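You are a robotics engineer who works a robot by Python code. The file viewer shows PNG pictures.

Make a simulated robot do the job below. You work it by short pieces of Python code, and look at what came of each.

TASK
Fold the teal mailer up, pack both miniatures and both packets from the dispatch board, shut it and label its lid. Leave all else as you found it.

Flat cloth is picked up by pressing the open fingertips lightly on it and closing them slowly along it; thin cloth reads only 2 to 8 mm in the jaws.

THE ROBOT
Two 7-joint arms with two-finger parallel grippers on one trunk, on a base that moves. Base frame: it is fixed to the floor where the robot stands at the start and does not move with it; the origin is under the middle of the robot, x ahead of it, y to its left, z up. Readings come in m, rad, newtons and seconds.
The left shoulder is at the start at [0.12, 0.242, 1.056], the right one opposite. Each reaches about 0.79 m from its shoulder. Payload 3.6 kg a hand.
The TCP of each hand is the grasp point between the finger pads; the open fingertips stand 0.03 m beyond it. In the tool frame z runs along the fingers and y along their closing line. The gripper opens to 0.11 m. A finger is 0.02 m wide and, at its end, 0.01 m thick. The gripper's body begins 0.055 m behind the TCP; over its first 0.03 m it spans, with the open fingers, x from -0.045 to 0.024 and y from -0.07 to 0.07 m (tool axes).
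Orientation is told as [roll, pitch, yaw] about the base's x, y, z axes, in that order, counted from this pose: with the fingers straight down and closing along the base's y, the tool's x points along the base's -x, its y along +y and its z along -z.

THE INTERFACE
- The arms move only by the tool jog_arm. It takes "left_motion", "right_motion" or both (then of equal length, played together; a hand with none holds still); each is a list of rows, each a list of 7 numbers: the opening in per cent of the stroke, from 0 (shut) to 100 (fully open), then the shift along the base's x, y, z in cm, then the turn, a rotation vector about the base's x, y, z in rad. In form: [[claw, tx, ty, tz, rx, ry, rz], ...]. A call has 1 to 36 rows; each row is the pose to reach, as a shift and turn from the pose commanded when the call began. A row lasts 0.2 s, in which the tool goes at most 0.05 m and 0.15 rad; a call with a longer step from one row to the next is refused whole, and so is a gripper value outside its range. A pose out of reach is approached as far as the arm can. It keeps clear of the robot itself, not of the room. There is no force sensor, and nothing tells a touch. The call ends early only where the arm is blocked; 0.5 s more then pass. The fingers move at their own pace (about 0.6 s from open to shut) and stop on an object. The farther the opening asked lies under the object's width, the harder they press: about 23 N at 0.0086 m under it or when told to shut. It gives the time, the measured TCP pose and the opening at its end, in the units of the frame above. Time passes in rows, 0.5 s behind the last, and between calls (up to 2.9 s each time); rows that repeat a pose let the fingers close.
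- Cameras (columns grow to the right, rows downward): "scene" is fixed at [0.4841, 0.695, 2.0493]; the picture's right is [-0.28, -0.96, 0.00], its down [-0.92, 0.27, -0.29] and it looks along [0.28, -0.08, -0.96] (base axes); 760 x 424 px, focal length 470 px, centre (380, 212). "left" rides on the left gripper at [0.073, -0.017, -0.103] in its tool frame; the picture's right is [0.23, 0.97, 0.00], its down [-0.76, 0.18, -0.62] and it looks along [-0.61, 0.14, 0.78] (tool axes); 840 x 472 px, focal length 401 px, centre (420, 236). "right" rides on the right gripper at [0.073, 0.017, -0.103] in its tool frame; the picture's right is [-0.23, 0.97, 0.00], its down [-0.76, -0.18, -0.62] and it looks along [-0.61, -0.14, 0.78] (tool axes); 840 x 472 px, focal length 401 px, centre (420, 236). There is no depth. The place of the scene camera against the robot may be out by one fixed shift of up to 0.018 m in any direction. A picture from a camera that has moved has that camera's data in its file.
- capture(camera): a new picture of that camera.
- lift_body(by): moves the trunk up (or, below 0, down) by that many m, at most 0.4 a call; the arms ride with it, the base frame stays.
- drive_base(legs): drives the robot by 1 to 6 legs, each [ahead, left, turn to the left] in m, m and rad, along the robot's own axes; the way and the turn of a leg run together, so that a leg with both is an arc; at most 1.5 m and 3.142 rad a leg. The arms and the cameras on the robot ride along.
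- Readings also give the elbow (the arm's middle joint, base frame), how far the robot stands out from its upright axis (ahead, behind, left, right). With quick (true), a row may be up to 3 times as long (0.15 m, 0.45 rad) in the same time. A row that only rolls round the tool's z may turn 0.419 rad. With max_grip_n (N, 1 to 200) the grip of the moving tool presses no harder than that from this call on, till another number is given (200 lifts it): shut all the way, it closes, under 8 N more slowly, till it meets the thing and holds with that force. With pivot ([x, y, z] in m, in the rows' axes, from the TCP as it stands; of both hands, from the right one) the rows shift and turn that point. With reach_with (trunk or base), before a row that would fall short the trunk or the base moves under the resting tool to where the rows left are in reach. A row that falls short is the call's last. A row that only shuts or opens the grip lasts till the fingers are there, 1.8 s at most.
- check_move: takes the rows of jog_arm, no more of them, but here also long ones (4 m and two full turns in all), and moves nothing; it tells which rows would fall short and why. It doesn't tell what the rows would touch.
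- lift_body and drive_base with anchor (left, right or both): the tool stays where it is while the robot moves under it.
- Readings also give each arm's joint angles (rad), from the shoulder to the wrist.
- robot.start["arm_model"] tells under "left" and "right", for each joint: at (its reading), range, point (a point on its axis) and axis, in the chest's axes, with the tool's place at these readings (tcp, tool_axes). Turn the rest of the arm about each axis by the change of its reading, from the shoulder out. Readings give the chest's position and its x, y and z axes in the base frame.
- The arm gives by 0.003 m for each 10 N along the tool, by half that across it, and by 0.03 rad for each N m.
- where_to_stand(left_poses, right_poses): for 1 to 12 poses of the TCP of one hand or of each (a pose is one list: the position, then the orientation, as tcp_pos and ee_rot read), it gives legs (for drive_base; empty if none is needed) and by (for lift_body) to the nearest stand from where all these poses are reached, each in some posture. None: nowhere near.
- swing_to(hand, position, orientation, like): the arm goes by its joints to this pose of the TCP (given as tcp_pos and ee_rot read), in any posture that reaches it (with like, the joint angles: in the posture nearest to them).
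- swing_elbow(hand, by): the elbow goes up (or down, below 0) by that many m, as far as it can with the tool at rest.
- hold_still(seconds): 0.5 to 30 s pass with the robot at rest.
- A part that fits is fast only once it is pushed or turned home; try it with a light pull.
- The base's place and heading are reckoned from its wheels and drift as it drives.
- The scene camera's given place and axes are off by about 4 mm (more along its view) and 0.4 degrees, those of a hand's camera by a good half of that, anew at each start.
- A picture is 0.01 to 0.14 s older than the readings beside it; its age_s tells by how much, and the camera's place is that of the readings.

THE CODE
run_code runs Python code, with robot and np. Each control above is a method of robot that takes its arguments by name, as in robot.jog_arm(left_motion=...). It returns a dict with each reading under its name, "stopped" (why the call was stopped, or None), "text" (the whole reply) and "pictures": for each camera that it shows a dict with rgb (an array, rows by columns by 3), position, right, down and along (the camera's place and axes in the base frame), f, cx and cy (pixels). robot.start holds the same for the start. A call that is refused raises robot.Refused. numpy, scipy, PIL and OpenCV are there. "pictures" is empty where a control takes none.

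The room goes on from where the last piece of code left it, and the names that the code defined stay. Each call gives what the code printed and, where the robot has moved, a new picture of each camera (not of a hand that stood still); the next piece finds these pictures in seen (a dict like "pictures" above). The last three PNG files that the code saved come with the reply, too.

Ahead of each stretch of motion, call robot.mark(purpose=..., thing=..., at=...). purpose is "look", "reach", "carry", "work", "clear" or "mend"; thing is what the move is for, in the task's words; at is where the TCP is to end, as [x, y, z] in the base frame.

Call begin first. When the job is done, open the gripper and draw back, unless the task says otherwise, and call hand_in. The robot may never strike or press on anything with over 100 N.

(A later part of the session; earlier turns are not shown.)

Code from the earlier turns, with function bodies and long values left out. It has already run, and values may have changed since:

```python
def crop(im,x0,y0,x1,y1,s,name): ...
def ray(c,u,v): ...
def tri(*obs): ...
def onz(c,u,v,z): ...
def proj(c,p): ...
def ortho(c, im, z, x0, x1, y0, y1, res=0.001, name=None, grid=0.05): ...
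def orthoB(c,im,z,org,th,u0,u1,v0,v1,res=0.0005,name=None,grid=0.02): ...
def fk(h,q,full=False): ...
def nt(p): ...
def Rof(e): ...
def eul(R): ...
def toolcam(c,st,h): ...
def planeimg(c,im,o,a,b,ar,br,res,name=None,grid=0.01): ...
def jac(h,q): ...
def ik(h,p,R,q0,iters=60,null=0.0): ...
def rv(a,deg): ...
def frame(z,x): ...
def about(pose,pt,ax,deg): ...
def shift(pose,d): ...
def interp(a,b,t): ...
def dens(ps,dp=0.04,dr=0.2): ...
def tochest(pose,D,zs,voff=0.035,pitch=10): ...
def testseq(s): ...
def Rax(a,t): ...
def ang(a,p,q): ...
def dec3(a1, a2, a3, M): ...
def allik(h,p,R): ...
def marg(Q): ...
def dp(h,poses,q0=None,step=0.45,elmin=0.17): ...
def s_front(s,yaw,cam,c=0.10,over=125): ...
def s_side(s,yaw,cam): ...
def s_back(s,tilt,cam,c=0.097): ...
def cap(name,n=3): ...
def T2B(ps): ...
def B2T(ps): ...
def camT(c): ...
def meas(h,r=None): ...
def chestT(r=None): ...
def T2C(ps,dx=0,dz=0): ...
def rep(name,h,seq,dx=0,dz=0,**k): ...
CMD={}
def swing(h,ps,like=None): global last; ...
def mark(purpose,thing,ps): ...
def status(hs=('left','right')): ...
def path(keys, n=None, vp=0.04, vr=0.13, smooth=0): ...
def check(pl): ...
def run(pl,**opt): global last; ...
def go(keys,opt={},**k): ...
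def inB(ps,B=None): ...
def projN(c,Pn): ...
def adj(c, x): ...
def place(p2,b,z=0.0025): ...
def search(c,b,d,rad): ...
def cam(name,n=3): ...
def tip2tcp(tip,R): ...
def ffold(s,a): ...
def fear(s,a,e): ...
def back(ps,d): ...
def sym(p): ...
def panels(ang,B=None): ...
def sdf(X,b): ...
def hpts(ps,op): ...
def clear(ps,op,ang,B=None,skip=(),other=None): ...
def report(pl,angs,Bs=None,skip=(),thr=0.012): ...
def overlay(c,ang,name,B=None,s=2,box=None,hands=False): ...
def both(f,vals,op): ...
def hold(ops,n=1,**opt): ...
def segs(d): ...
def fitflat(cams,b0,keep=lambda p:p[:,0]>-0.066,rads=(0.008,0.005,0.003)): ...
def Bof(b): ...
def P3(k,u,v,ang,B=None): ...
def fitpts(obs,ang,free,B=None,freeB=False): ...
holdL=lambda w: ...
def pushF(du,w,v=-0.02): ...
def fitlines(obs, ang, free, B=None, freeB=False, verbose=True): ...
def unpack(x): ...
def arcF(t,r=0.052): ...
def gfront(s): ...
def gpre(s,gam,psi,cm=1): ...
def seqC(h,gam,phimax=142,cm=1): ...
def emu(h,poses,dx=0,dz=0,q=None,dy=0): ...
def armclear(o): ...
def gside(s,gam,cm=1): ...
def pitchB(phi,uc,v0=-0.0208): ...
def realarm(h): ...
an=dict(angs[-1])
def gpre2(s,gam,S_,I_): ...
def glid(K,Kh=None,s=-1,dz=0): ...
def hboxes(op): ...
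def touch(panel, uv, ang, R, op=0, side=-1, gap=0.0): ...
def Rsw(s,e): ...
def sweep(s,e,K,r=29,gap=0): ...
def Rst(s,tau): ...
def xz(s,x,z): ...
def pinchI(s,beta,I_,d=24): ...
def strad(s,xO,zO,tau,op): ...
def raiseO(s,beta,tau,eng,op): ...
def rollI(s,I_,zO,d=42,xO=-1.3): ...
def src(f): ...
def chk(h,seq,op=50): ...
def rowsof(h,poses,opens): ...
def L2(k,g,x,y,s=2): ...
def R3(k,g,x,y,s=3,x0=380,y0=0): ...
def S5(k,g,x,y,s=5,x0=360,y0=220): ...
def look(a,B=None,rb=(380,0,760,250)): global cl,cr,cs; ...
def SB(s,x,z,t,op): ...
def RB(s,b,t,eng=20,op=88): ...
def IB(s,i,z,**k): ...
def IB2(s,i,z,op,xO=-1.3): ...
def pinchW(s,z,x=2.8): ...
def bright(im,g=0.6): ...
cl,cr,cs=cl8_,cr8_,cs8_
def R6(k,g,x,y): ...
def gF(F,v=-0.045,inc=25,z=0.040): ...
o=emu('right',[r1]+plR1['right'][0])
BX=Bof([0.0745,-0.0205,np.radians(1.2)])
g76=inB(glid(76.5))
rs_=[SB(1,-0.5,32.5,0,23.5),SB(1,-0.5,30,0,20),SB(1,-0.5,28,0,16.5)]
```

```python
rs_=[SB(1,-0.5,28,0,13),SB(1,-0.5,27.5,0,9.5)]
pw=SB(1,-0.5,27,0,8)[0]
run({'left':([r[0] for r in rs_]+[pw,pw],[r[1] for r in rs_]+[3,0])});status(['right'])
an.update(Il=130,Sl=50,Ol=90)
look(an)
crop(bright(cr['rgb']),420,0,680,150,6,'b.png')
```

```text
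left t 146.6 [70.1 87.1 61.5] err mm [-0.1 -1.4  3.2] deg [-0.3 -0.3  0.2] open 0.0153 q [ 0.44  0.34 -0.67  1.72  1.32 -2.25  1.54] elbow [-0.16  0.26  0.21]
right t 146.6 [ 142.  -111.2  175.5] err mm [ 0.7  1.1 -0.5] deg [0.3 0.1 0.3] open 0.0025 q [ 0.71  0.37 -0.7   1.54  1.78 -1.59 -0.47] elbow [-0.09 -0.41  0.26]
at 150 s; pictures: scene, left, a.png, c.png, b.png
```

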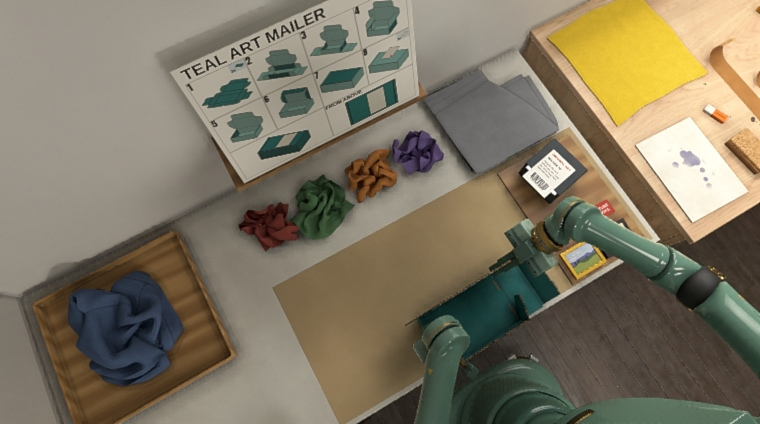

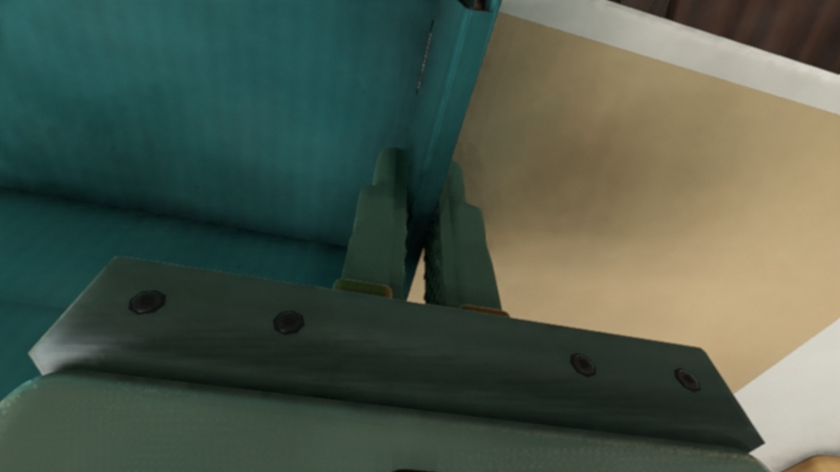

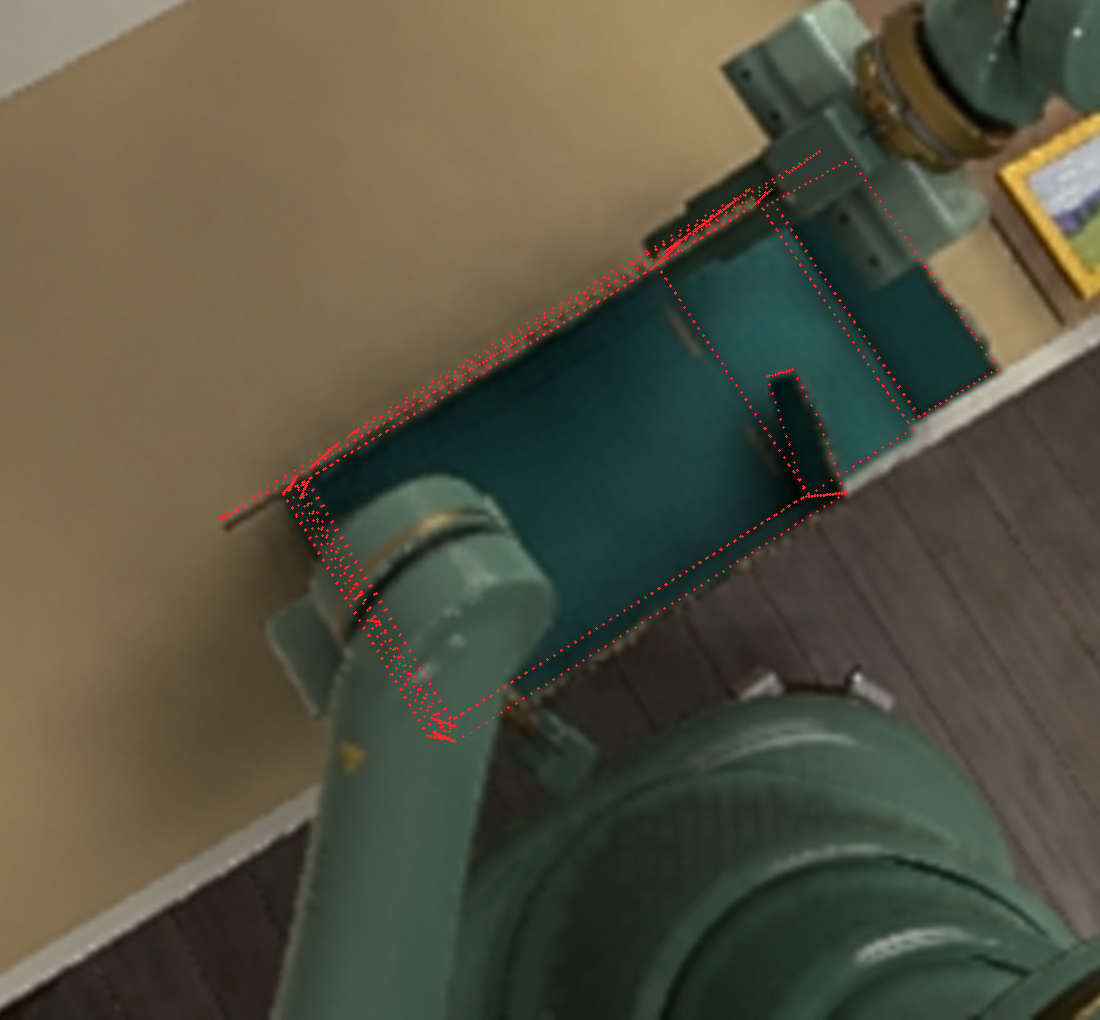

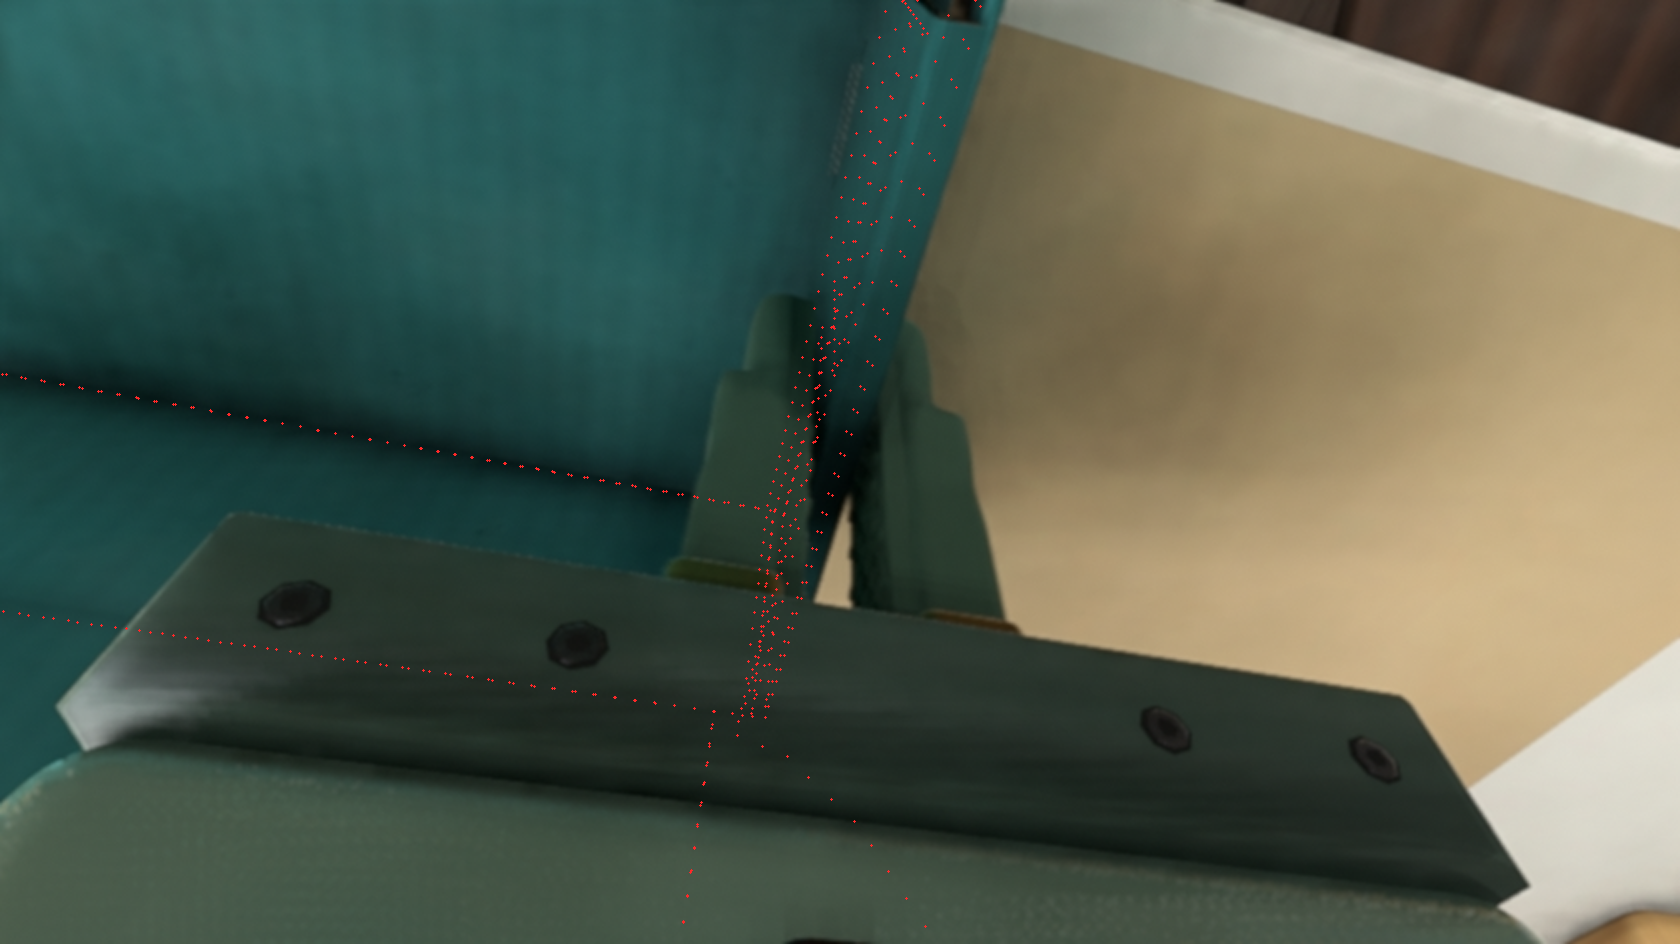

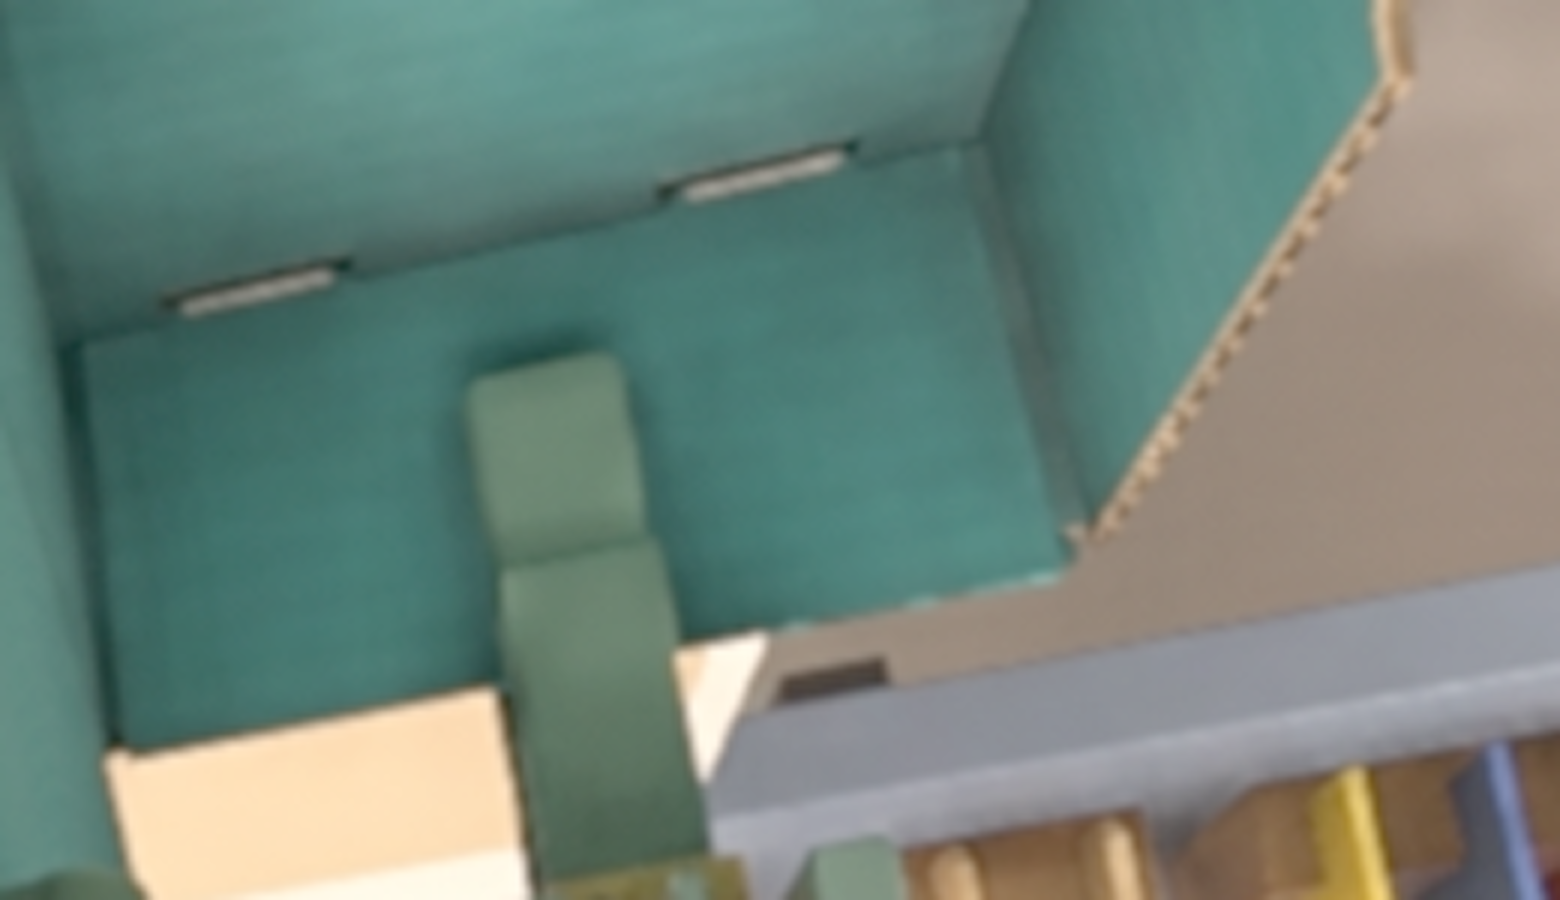

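```python
last=robot.capture(camera='right');status()
o=[R6('F',(-129.7,110),1092,535),R6('Il',(60.1,244.6),85,343),R6('Il',(-60.1,244.6),965,150),R6('Il',(63.5,183.5),130,755),R6('Il',(-63.5,183.5),1060,575),R6('base',(-50,107),857,148),R6('base',(-20,107),660,192),R6('base',(20,107),352,262),R6('base',(50,107),163,302),
S5('Ir',(-60.1,-244.6),995,372),(cl,'Il',(-63.5,183.5),945/2,20/2)]
a2,B2=fitlines(o,an,['F','Il','Sl','Ol'],BX,True)
crop(bright(cl['rgb']),400,0,540,130,8,'a.png')
```

```text
Traceback (most recent call last):
  File "code97", line 2, in <module>
    last=robot.capture(camera='right');status()
                                       ~~~~~~^^
  File "code15", line 18, in status
    m=meas(h);el=B2T((last[h+'_elbow'],np.eye(3)))[0]
  File "code14", line 11, in meas
    r=r or last;return B2T((np.array(r[h+'_tcp_pos']),Rof(r[h+'_ee_rot'])))
                                     ~^^^^^^^^^^^^^^
KeyError: 'left_tcp_pos'
at 150 s; pictures: none, as the robot has not moved
```

```python
last=robot.hold_still(seconds=0.5);status()
o=[R6('F',(-129.7,110),1092,535),R6('Il',(60.1,244.6),85,343),R6('Il',(-60.1,244.6),965,150),R6('Il',(63.5,183.5),130,755),R6('Il',(-63.5,183.5),1060,575),R6('base',(-50,107),857,148),R6('base',(-20,107),660,192),R6('base',(20,107),352,262),R6('base',(50,107),163,302),
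S5('Ir',(-60.1,-244.6),995,372),(cl,'Il',(-63.5,183.5),945/2,20/2)]
a2,B2=fitlines(o,an,['F','Il','Sl','Ol'],BX,True)
crop(bright(cl['rgb']),400,0,540,130,8,'a.png')
```

```text
left t 150.2 [70.  89.5 59.7] err mm [-0.2  1.   1.4] deg [0.1 0.2 0.2] open 0.0085 q [ 0.44  0.34 -0.67  1.71  1.32 -2.25  1.54] elbow [-0.16  0.26  0.21]
right t 150.2 [ 141.6 -112.2  176. ] err mm [ 0.3  0.2 -0. ] deg [0.2 0.  0.4] open 0.0025 q [ 0.71  0.38 -0.7   1.54  1.78 -1.6  -0.47] elbow [-0.09 -0.41  0.26]
{'F': 85.9, 'Il': 150.1, 'Sl': 20.8, 'Ol': 93.3} [ 72.5 -17.9   0. ] 1.34 [ 0.4  1.5 -0.2  0.  -2.3 -0.9 -0.2  2.1 -1.3  0.9 -0.4 -1.  -3.8  0.   0.5 -0.8 -2.2  0.4  0.   0.5  0.1 -1.9]
at 150 s; pictures: scene, a.png
```

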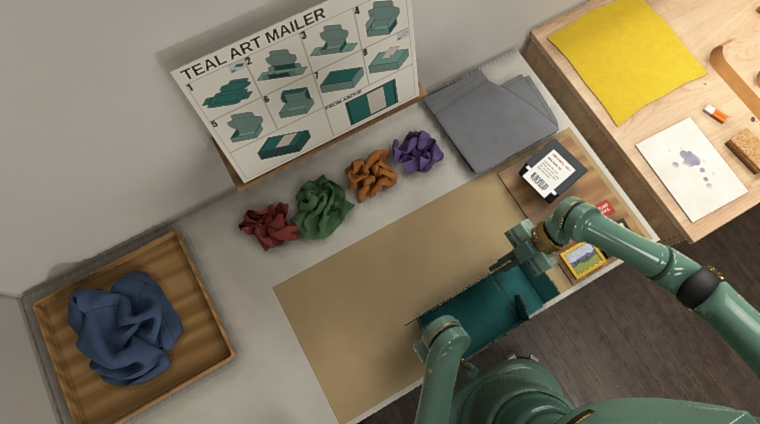

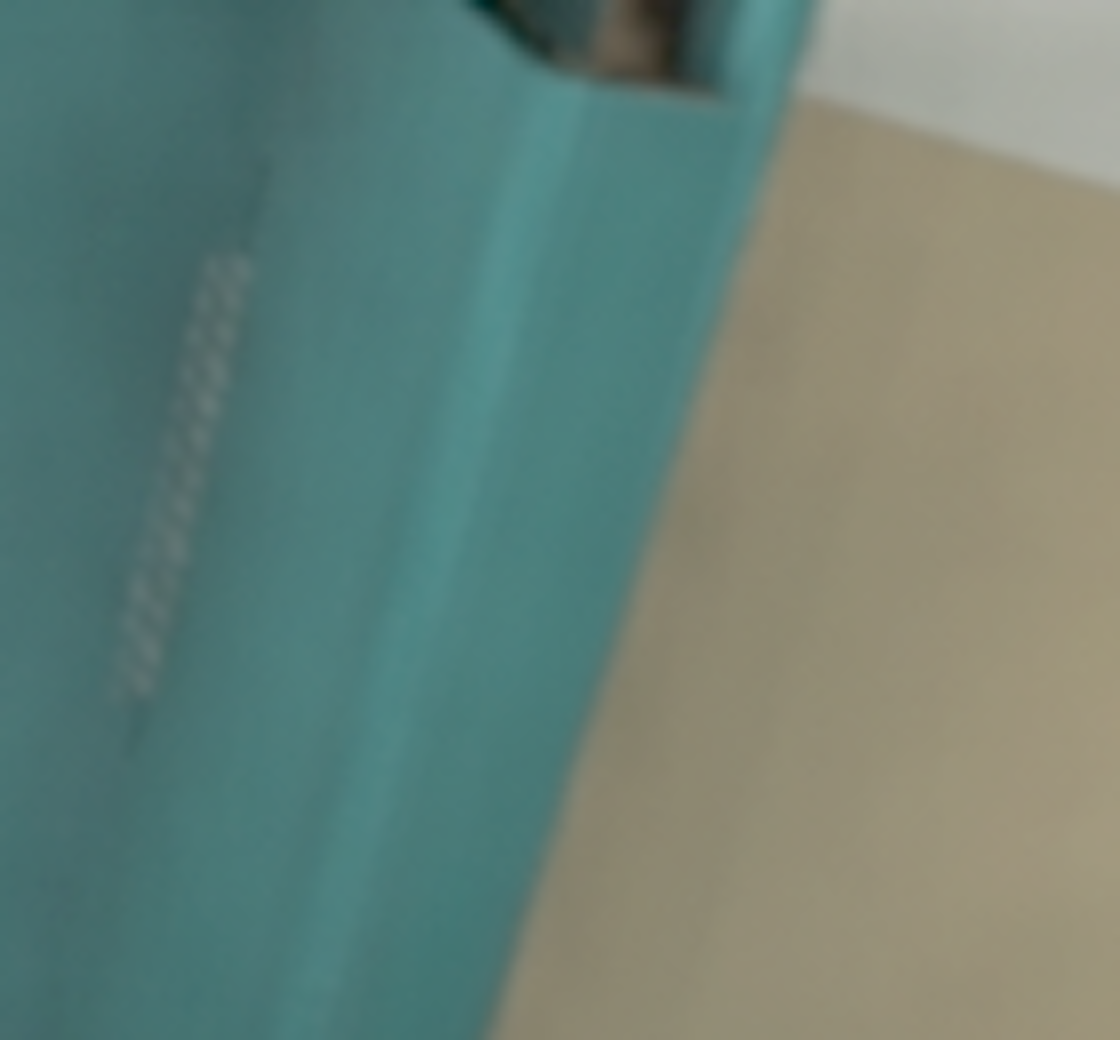

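```python
cl,cr,cs=cam('left',5),cam('right',5),cam('scene')
crop(bright(cl['rgb']),400,0,540,130,8,'a.png')
crop(bright(cr['rgb']),420,0,680,150,6,'b.png')
```

```text
at 150 s; pictures: a.png, b.png
```

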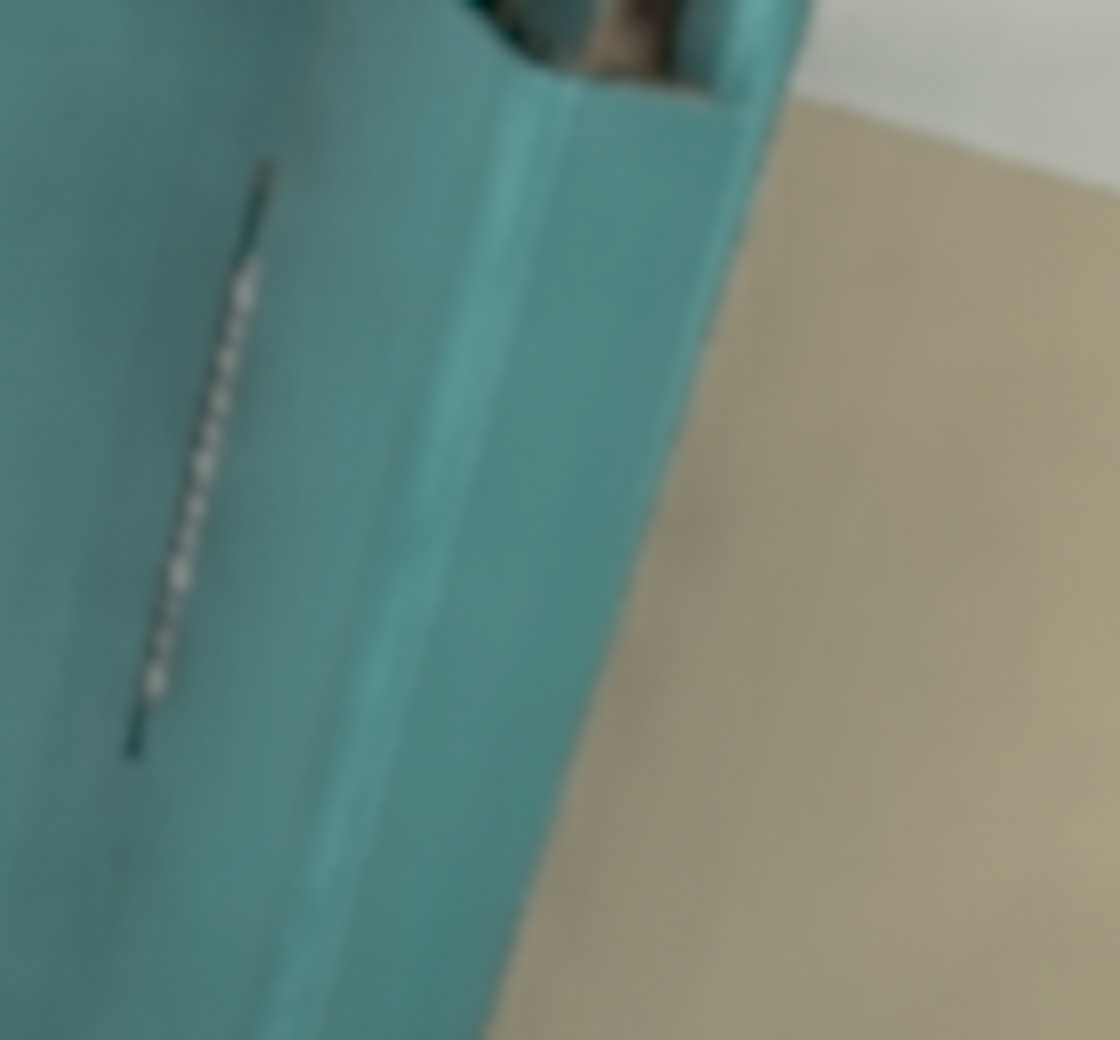

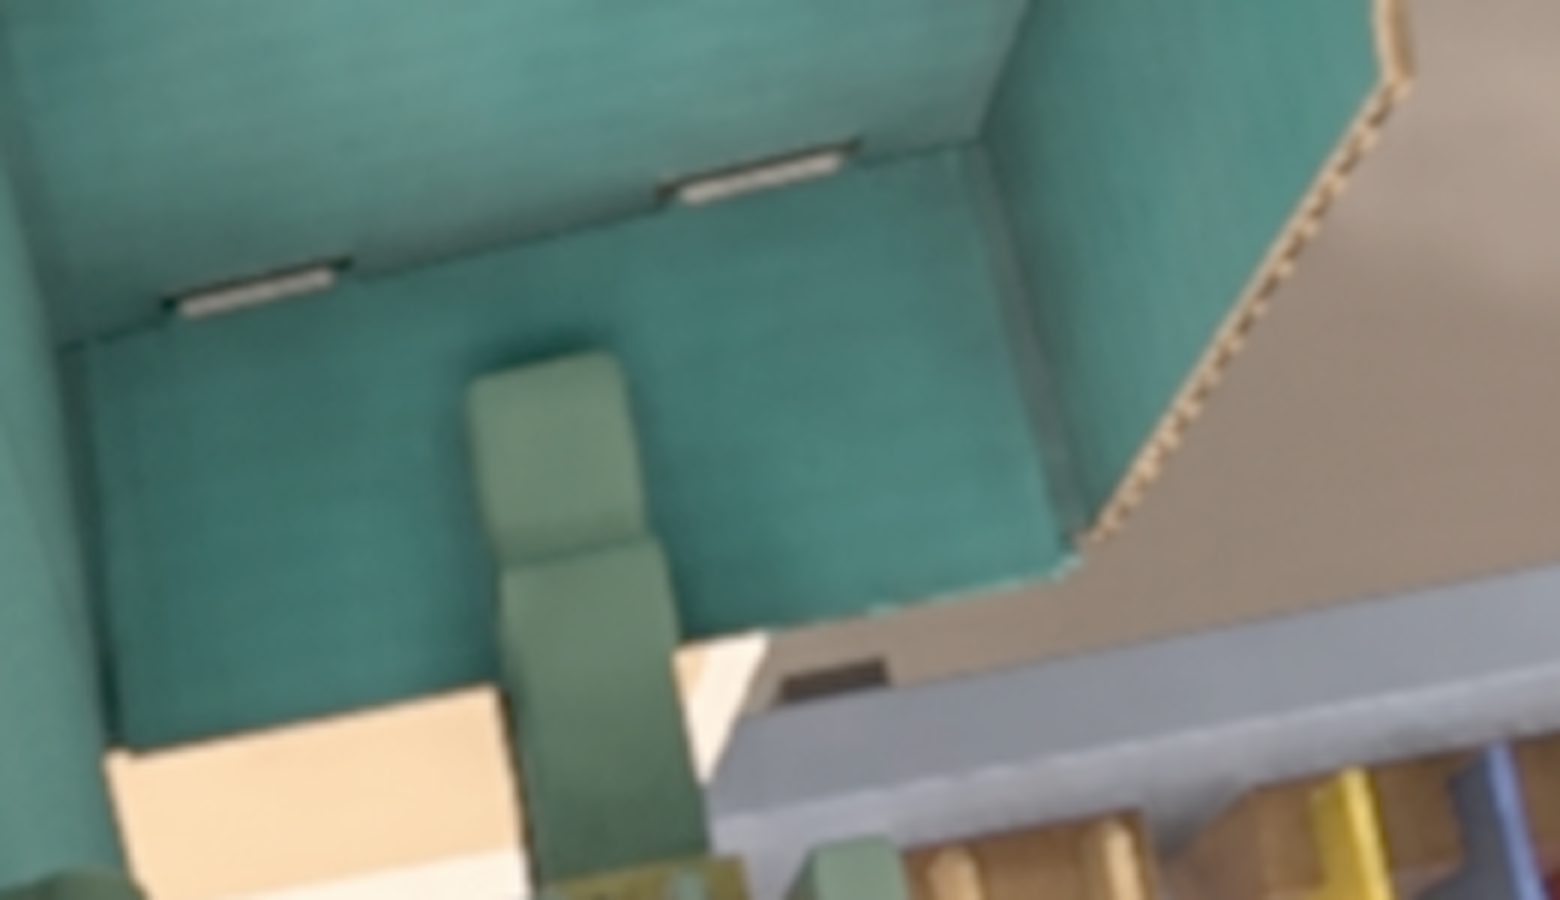

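```python
c0=CMD['left']
mark('work','teal mailer, left wall tabs',shift(c0,[0,0,-0.009]))
run({'left':([shift(c0,[0,0.0003,-d]) for d in(0.002,0.005,0.008,0.010)],[0]*4)},max_grip_n=14);status(['right'])
def lk():
    global cl,cr,cs
    cl,cr,cs=cam('left',4),cam('right',4),cam('scene')
lk()
crop(bright(cl['rgb']),400,0,540,130,8,'a.png')
crop(bright(cr['rgb']),420,0,680,150,6,'b.png')
```

```text
left t 151.2 [70.4 88.5 55. ] err mm [ 0.2 -0.3  6.7] deg [ 0.1 -0.2  0.2] open 0.0086 q [ 0.44  0.34 -0.67  1.7   1.3  -2.22  1.51] elbow [-0.16  0.26  0.21]
right t 151.2 [ 140.5 -112.4  174.5] err mm [-0.8 -0.1 -1.5] deg [ 0.1 -0.2  0.3] open 0.0025 q [ 0.71  0.38 -0.7   1.54  1.78 -1.59 -0.47] elbow [-0.09 -0.41  0.26]
at 151 s; pictures: scene, left, a.png, b.png
```

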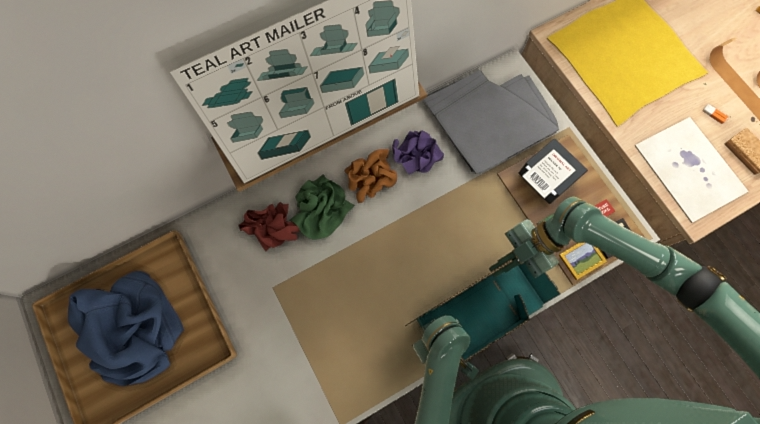

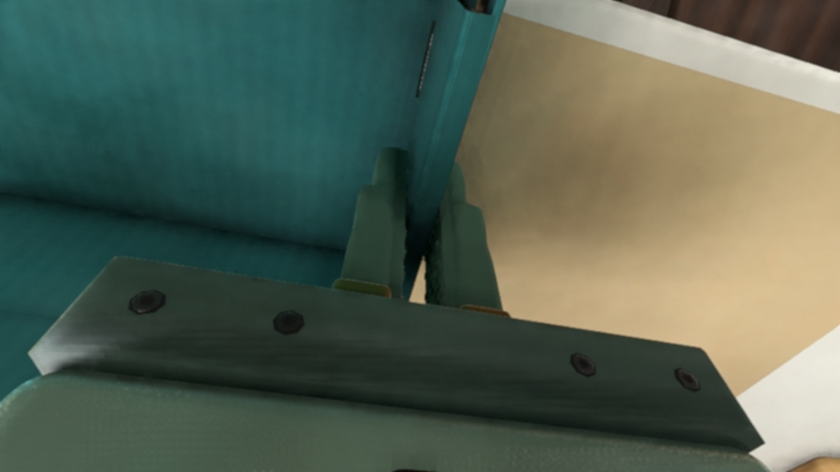

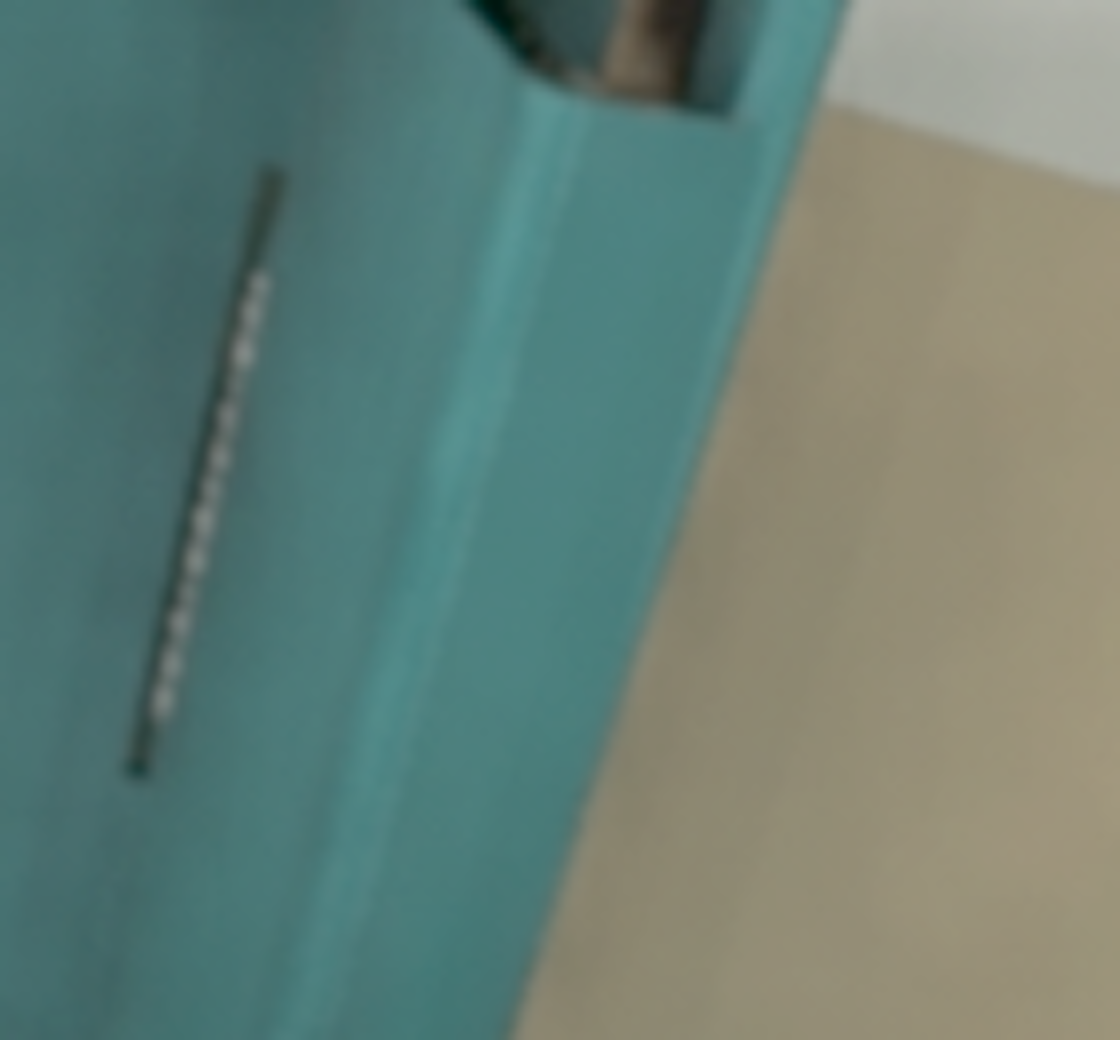

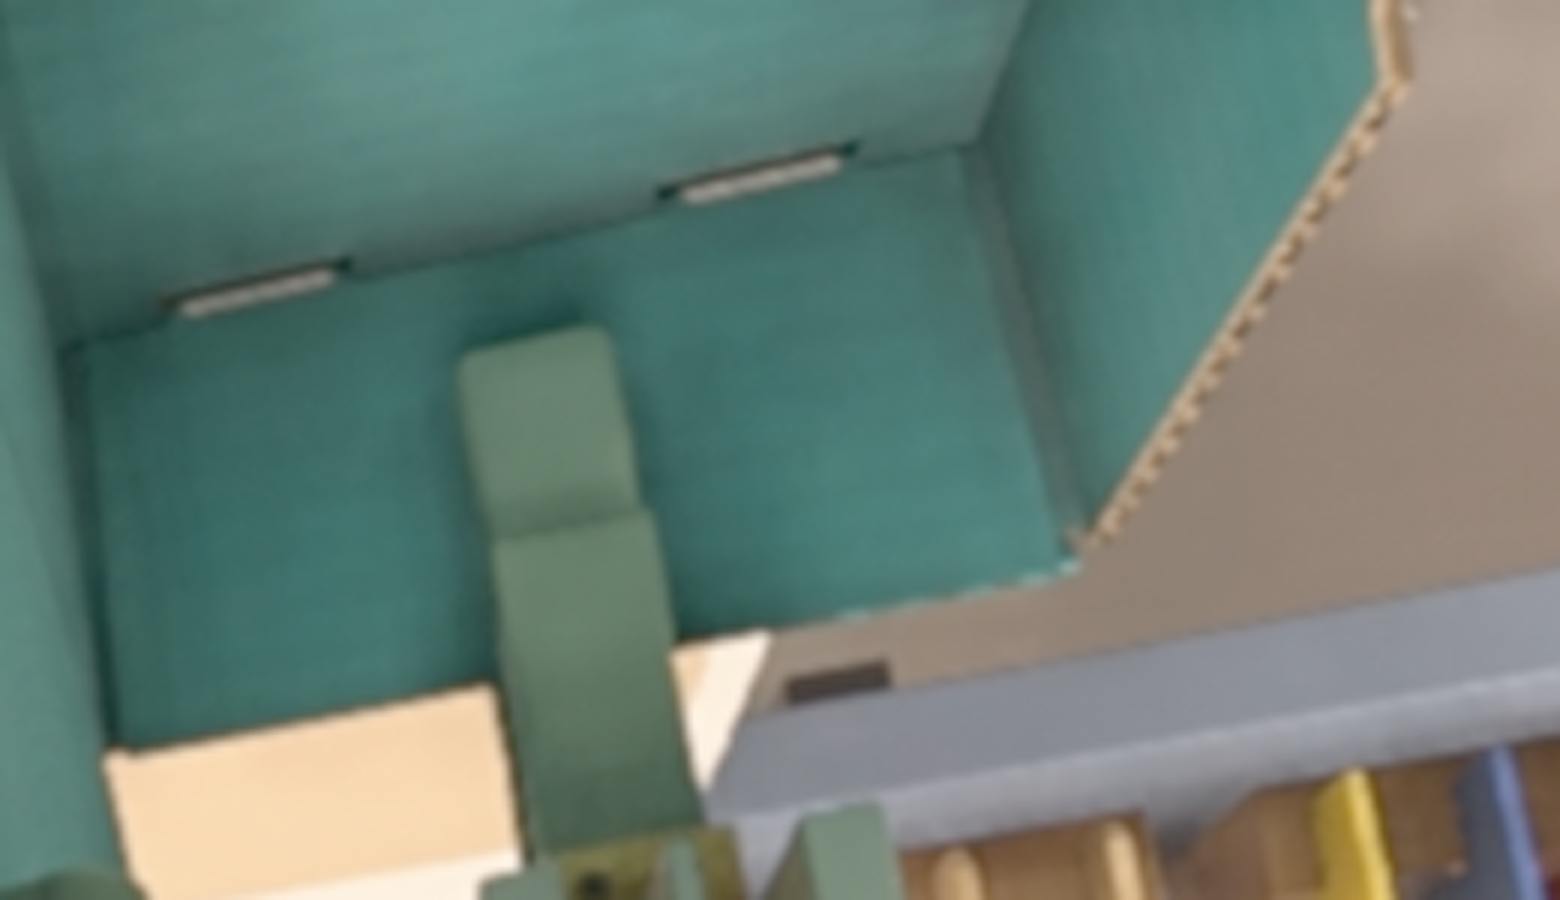

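```python
print(last['text'])
def TL(x,y): return (cl,400+x/8,y/8)
def TR(x,y): return (cr,420+x/6,y/6)
print('white front',tri(TL(258,272),TR(840,160)),tri(TL(160,722),TR(678,196)))
print('slot front',tri(TL(266,170),TR(857,143)),tri(TL(128,772),TR(660,190)))
print('apex',tri(TL(535,80),TR(1058,568)))
for x,y in((857,143),(660,190),(350,258),(163,300)): print(onz(cr,420+x/6,y/6,0.0024))
for x,y in((266,170),(128,772)): print(onz(cl,400+x/8,y/8,0.0024))
print(cr['position'],cl['position'])
```

```text
time_s: 151.2
left_tcp_pos: [0.4772, 0.5587, 0.895]
left_ee_rot: [0.001, -0.003, 0.251]
left_opening: 0.0086
left_joint angles: [0.436, 0.342, -0.674, 1.698, 1.3, -2.225, 1.511]
left_elbow: [0.2146, 0.6772, 1.0484]
right_tcp_pos: [0.5907, 0.3787, 1.0145]
right_ee_rot: [-0.029, -0.787, 1.844]
right_opening: 0.0025
right_joint angles: [0.707, 0.375, -0.702, 1.543, 1.78, -1.593, -0.469]
right_elbow: [0.4278, 0.0404, 1.0996]
left joints allow a turn about the tool's z of: [4.538, -1.92]
trunk travel left (down, up): [-0.435, 0.328]
robot x, y, heading: [0.1225, 0.3165, 0.225]
stands out: [0.531, 0.316, 0.403, 0.415]
chest position: [0.1388, 0.321, 1.3215]
chest axes: [[0.9734, 0.2227, -0.0534], [-0.223, 0.9748, 0.0001], [0.0521, 0.0118, 0.9986]]
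white front (array([0.025, 0.084, 0.006]), [0.0009, 0.0009]) (array([0.046, 0.085, 0.005]), [0.0002, 0.0002])
slot front (array([0.022, 0.083, 0.004]), [0.0004, 0.0004]) (array([0.049, 0.084, 0.005]), [0.0005, 0.0005])
apex (array([0.007, 0.085, 0.069]), [0.0004, 0.0004])
[0.02  0.086 0.002]
[0.047 0.087 0.002]
[0.091 0.088 0.002]
[0.118 0.088 0.002]
[0.022 0.084 0.002]
[0.05  0.084 0.002]
[ 0.124 -0.243  0.198] [-0.005  0.072  0.16 ]
at 151 s; pictures: none, as the robot has not moved
```

```python
BX=Bof([0.0725,-0.0198,np.radians(1.3)]);an.update(Il=125,Sl=55,Ol=90,F=87)
def palm(s,al,w_edge=None,u=0.0,wp=0.047,L=0.038,x=None,base=None):
    # pinch on the double wall, tipped by al toward the robot about a point of the wall
    b=base;p=np.array([b[0][0]+u,b[0][1]+u*np.tan(np.radians(1.3)),wp]);g=tip2tcp(p-[0,0,L],b[1])
    g=about(g,p,b[1][:,1],0);ax=b[1][:,1]*np.sign(b[1][1,1]);g=about(g,p,ax,-al)
    if w_edge is not None: g=shift(g,[0,0,w_edge-edge(g)[2]])
    return g
def edge(g): return g[0]+g[1]@np.array([0.024,0,-0.055])
b0=CMD['left']
seq=[palm(1,0,base=b0,L=0.036),palm(1,12,base=b0),palm(1,25,base=b0),palm(1,38,base=b0),palm(1,38,0.062,base=b0)]
for g in seq:
    c=clear(g,8,an,other=(CMD['right'],0));print((g[0]*1000).round(1),(edge(g)*1000).round(1),{k:(round(float(v[0])*1000,1),v[1]) for k,v in c.items() if v[0]<0.015})
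chk('left',seq,0)
o=emu('left',[b0]+seq);print(armclear(o),o[-1])
```

```text
[70.2 88.8 41. ] [46.2 88.3 96. ] {'base': (8.8, 'tip-'), 'EFl': (2.0, 'tip+'), 'EKl': (1.9, 'fin+'), 'Ol': (-0.7, 'fin+'), 'Sl': (0.1, 'fin+'), 'Il': (1.7, 'fin-'), 'table': (11.0, 'tip+')}
[71.9 88.9 39.2] [37.  88.1 88. ] {'base': (5.6, 'tip-'), 'EFl': (2.0, 'tip+'), 'EKl': (1.9, 'tip+'), 'Ol': (-0.7, 'tip+'), 'Sl': (0.1, 'fin+'), 'Il': (1.7, 'fin-'), 'table': (7.8, 'tip+')}
[73.6 88.9 39.7] [28.6 88.  79.5] {'base': (6.3, 'tip+'), 'EFl': (2.0, 'fin+'), 'EKl': (1.9, 'tip+'), 'Ol': (-0.7, 'tip+'), 'Sl': (0.1, 'fin+'), 'Il': (1.7, 'fin-'), 'table': (8.3, 'tip+')}
[75.1 88.9 40.7] [22.4 87.8 69.3] {'base': (8.8, 'tip+'), 'EFl': (2.0, 'fin+'), 'EKl': (1.9, 'tip+'), 'Ol': (-0.7, 'tip+'), 'Sl': (-0.7, 'body'), 'Il': (0.9, 'body'), 'table': (10.9, 'tip+')}
[75.1 88.9 33.4] [22.4 87.8 62. ] {'base': (1.7, 'tip+'), 'F': (15.0, 'body'), 'EFl': (-0.3, 'body'), 'EKl': (1.9, 'tip+'), 'Ol': (-3.4, 'body'), 'Sl': (-5.5, 'body'), 'Il': (-4.0, 'body'), 'table': (3.6, 'tip+')}
every row is in reach
{'racks': (0.091, 11), 'blue': (0.172, 11), 'disp': (0.432, 1), 'board': (0.382, 11), 'table': (0.152, 11)} (array([ 0.216,  0.509, -0.876,  1.89 ,  0.302, -1.434,  1.444]), np.float64(1.4716279365329514e-16), array([-0.228,  0.307,  0.204]), array([-0.042,  0.086,  0.183]))
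at 151 s; pictures: scene
```

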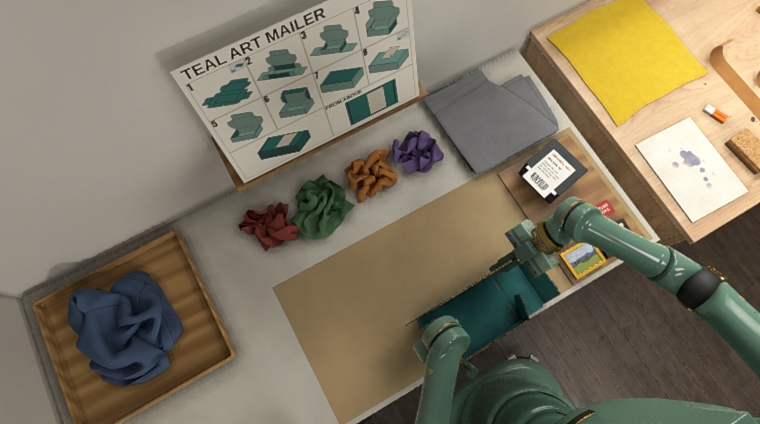

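```python
seq=[palm(1,0,base=b0,wp=0.049,L=0.036),palm(1,14,base=b0,wp=0.049,u=0.002),palm(1,28,base=b0,wp=0.049,u=0.002),palm(1,42,0.0665,base=b0,wp=0.049,u=0.002)]
mark('work','teal mailer, left wall tabs',seq[-1])
run(path({'left':[(g,0) for g in seq]},vp=0.006,vr=0.09),max_grip_n=8);status(['right'])
print(edge(meas('left')))
lk()
crop(bright(cl['rgb']),300,0,600,236,4,'a.png')
crop(bright(cr['rgb']),420,0,680,150,6,'b.png')
```

```text
left t 153.7 [75.8 90.7 42.1] err mm [-1.8  1.7  0.4] deg [-0.   0.8 -0.2] open 0.0091 q [ 0.19  0.52 -0.86  1.92  0.23 -1.41  1.44] elbow [-0.24  0.31  0.2 ]
right t 153.7 [ 143.7 -113.9  177.1] err mm [ 2.4 -1.5  1.1] deg [ 0.3 -1.  -0.4] open 0.0027 q [ 0.7   0.38 -0.69  1.56  1.77 -1.58 -0.47] elbow [-0.1  -0.41  0.26]
[0.021 0.09  0.068]
at 154 s; pictures: scene, left, a.png, b.png
```

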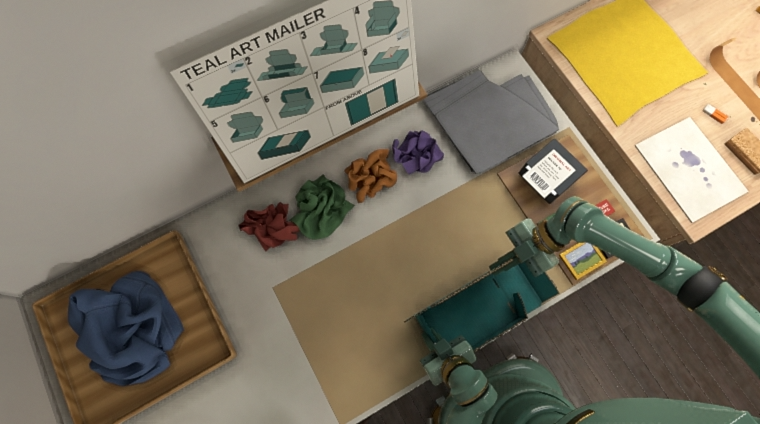

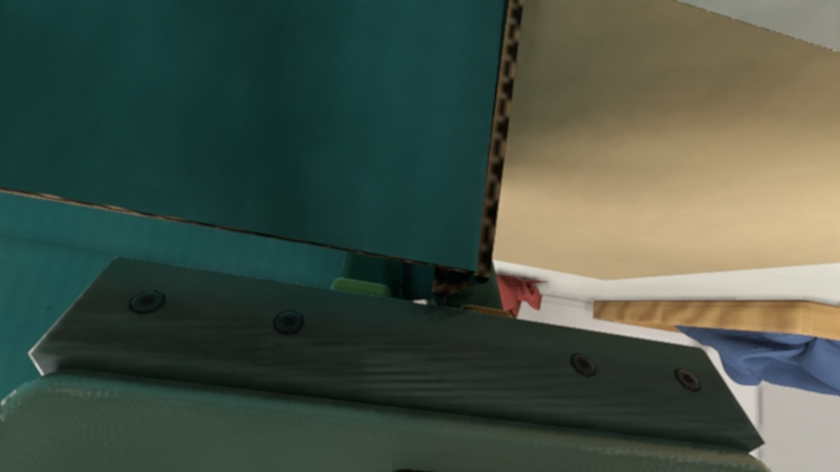

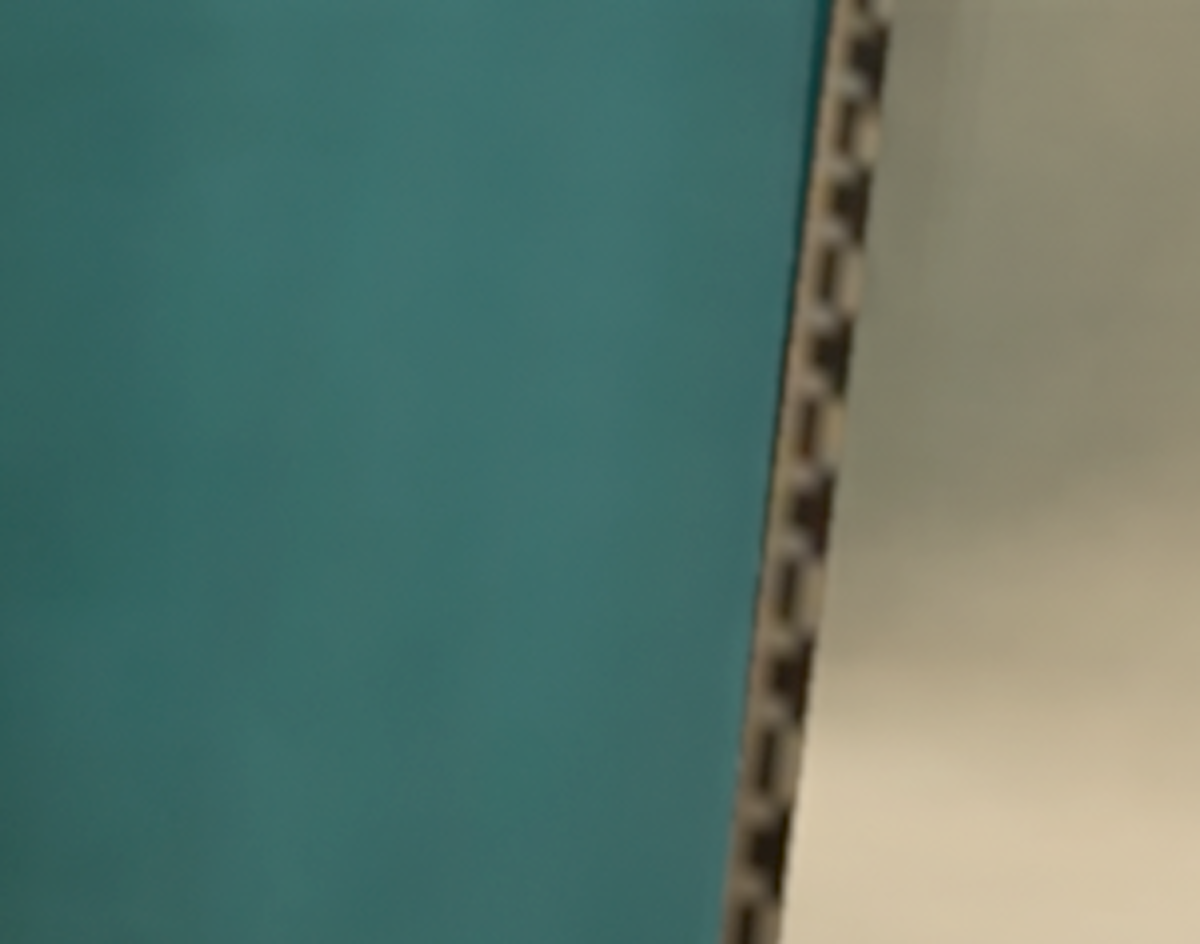

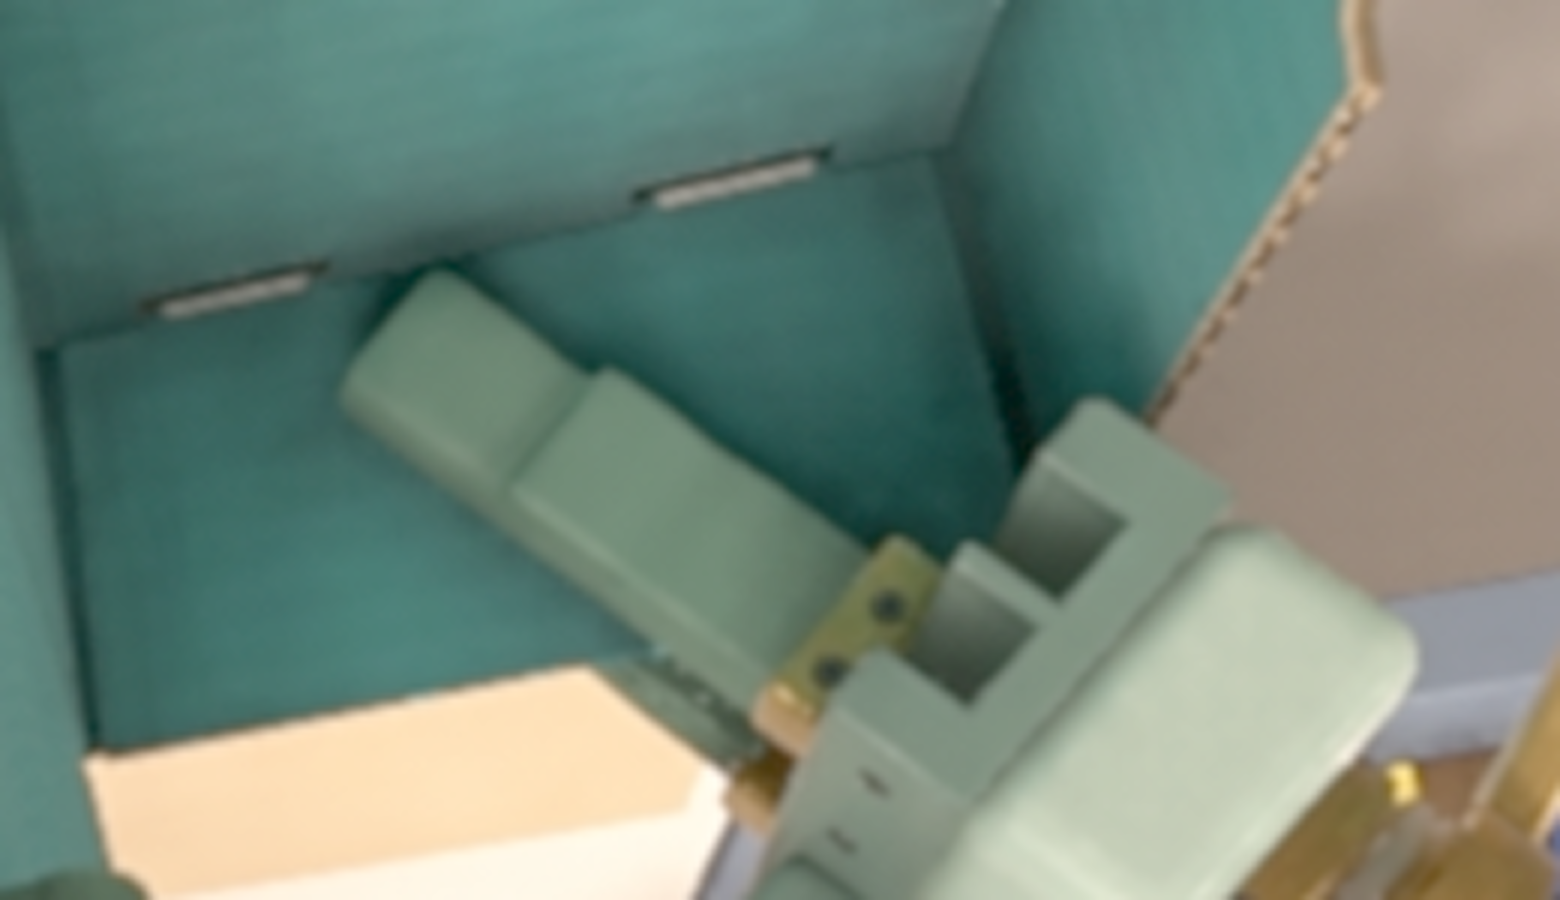

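```python
c0=CMD['left']
run({'left':([shift(c0,[-0.001,0,-d]) for d in(0.002,0.005,0.007)],[0]*3)});status(['right'])
print(edge(meas('left'))*1000)
lk()
crop(bright(cl['rgb']),360,220,560,340,8,'a.png')
crop(bright(cr['rgb']),420,0,680,150,6,'b.png')
```

```text
left t 154.6 [76.9 89.7 41.2] err mm [0.3 0.7 6.5] deg [-0.4  0.8 -0.5] open 0.0095 q [ 0.19  0.52 -0.86  1.92  0.23 -1.4   1.44] elbow [-0.23  0.31  0.2 ]
right t 154.6 [ 143.8 -113.5  176.6] err mm [ 2.5 -1.2  0.6] deg [-0.1 -0.9 -0.7] open 0.0027 q [ 0.7   0.38 -0.7   1.56  1.76 -1.58 -0.46] elbow [-0.1  -0.41  0.26]
[22.574 89.181 66.777]
at 155 s; pictures: scene, a.png, b.png
```

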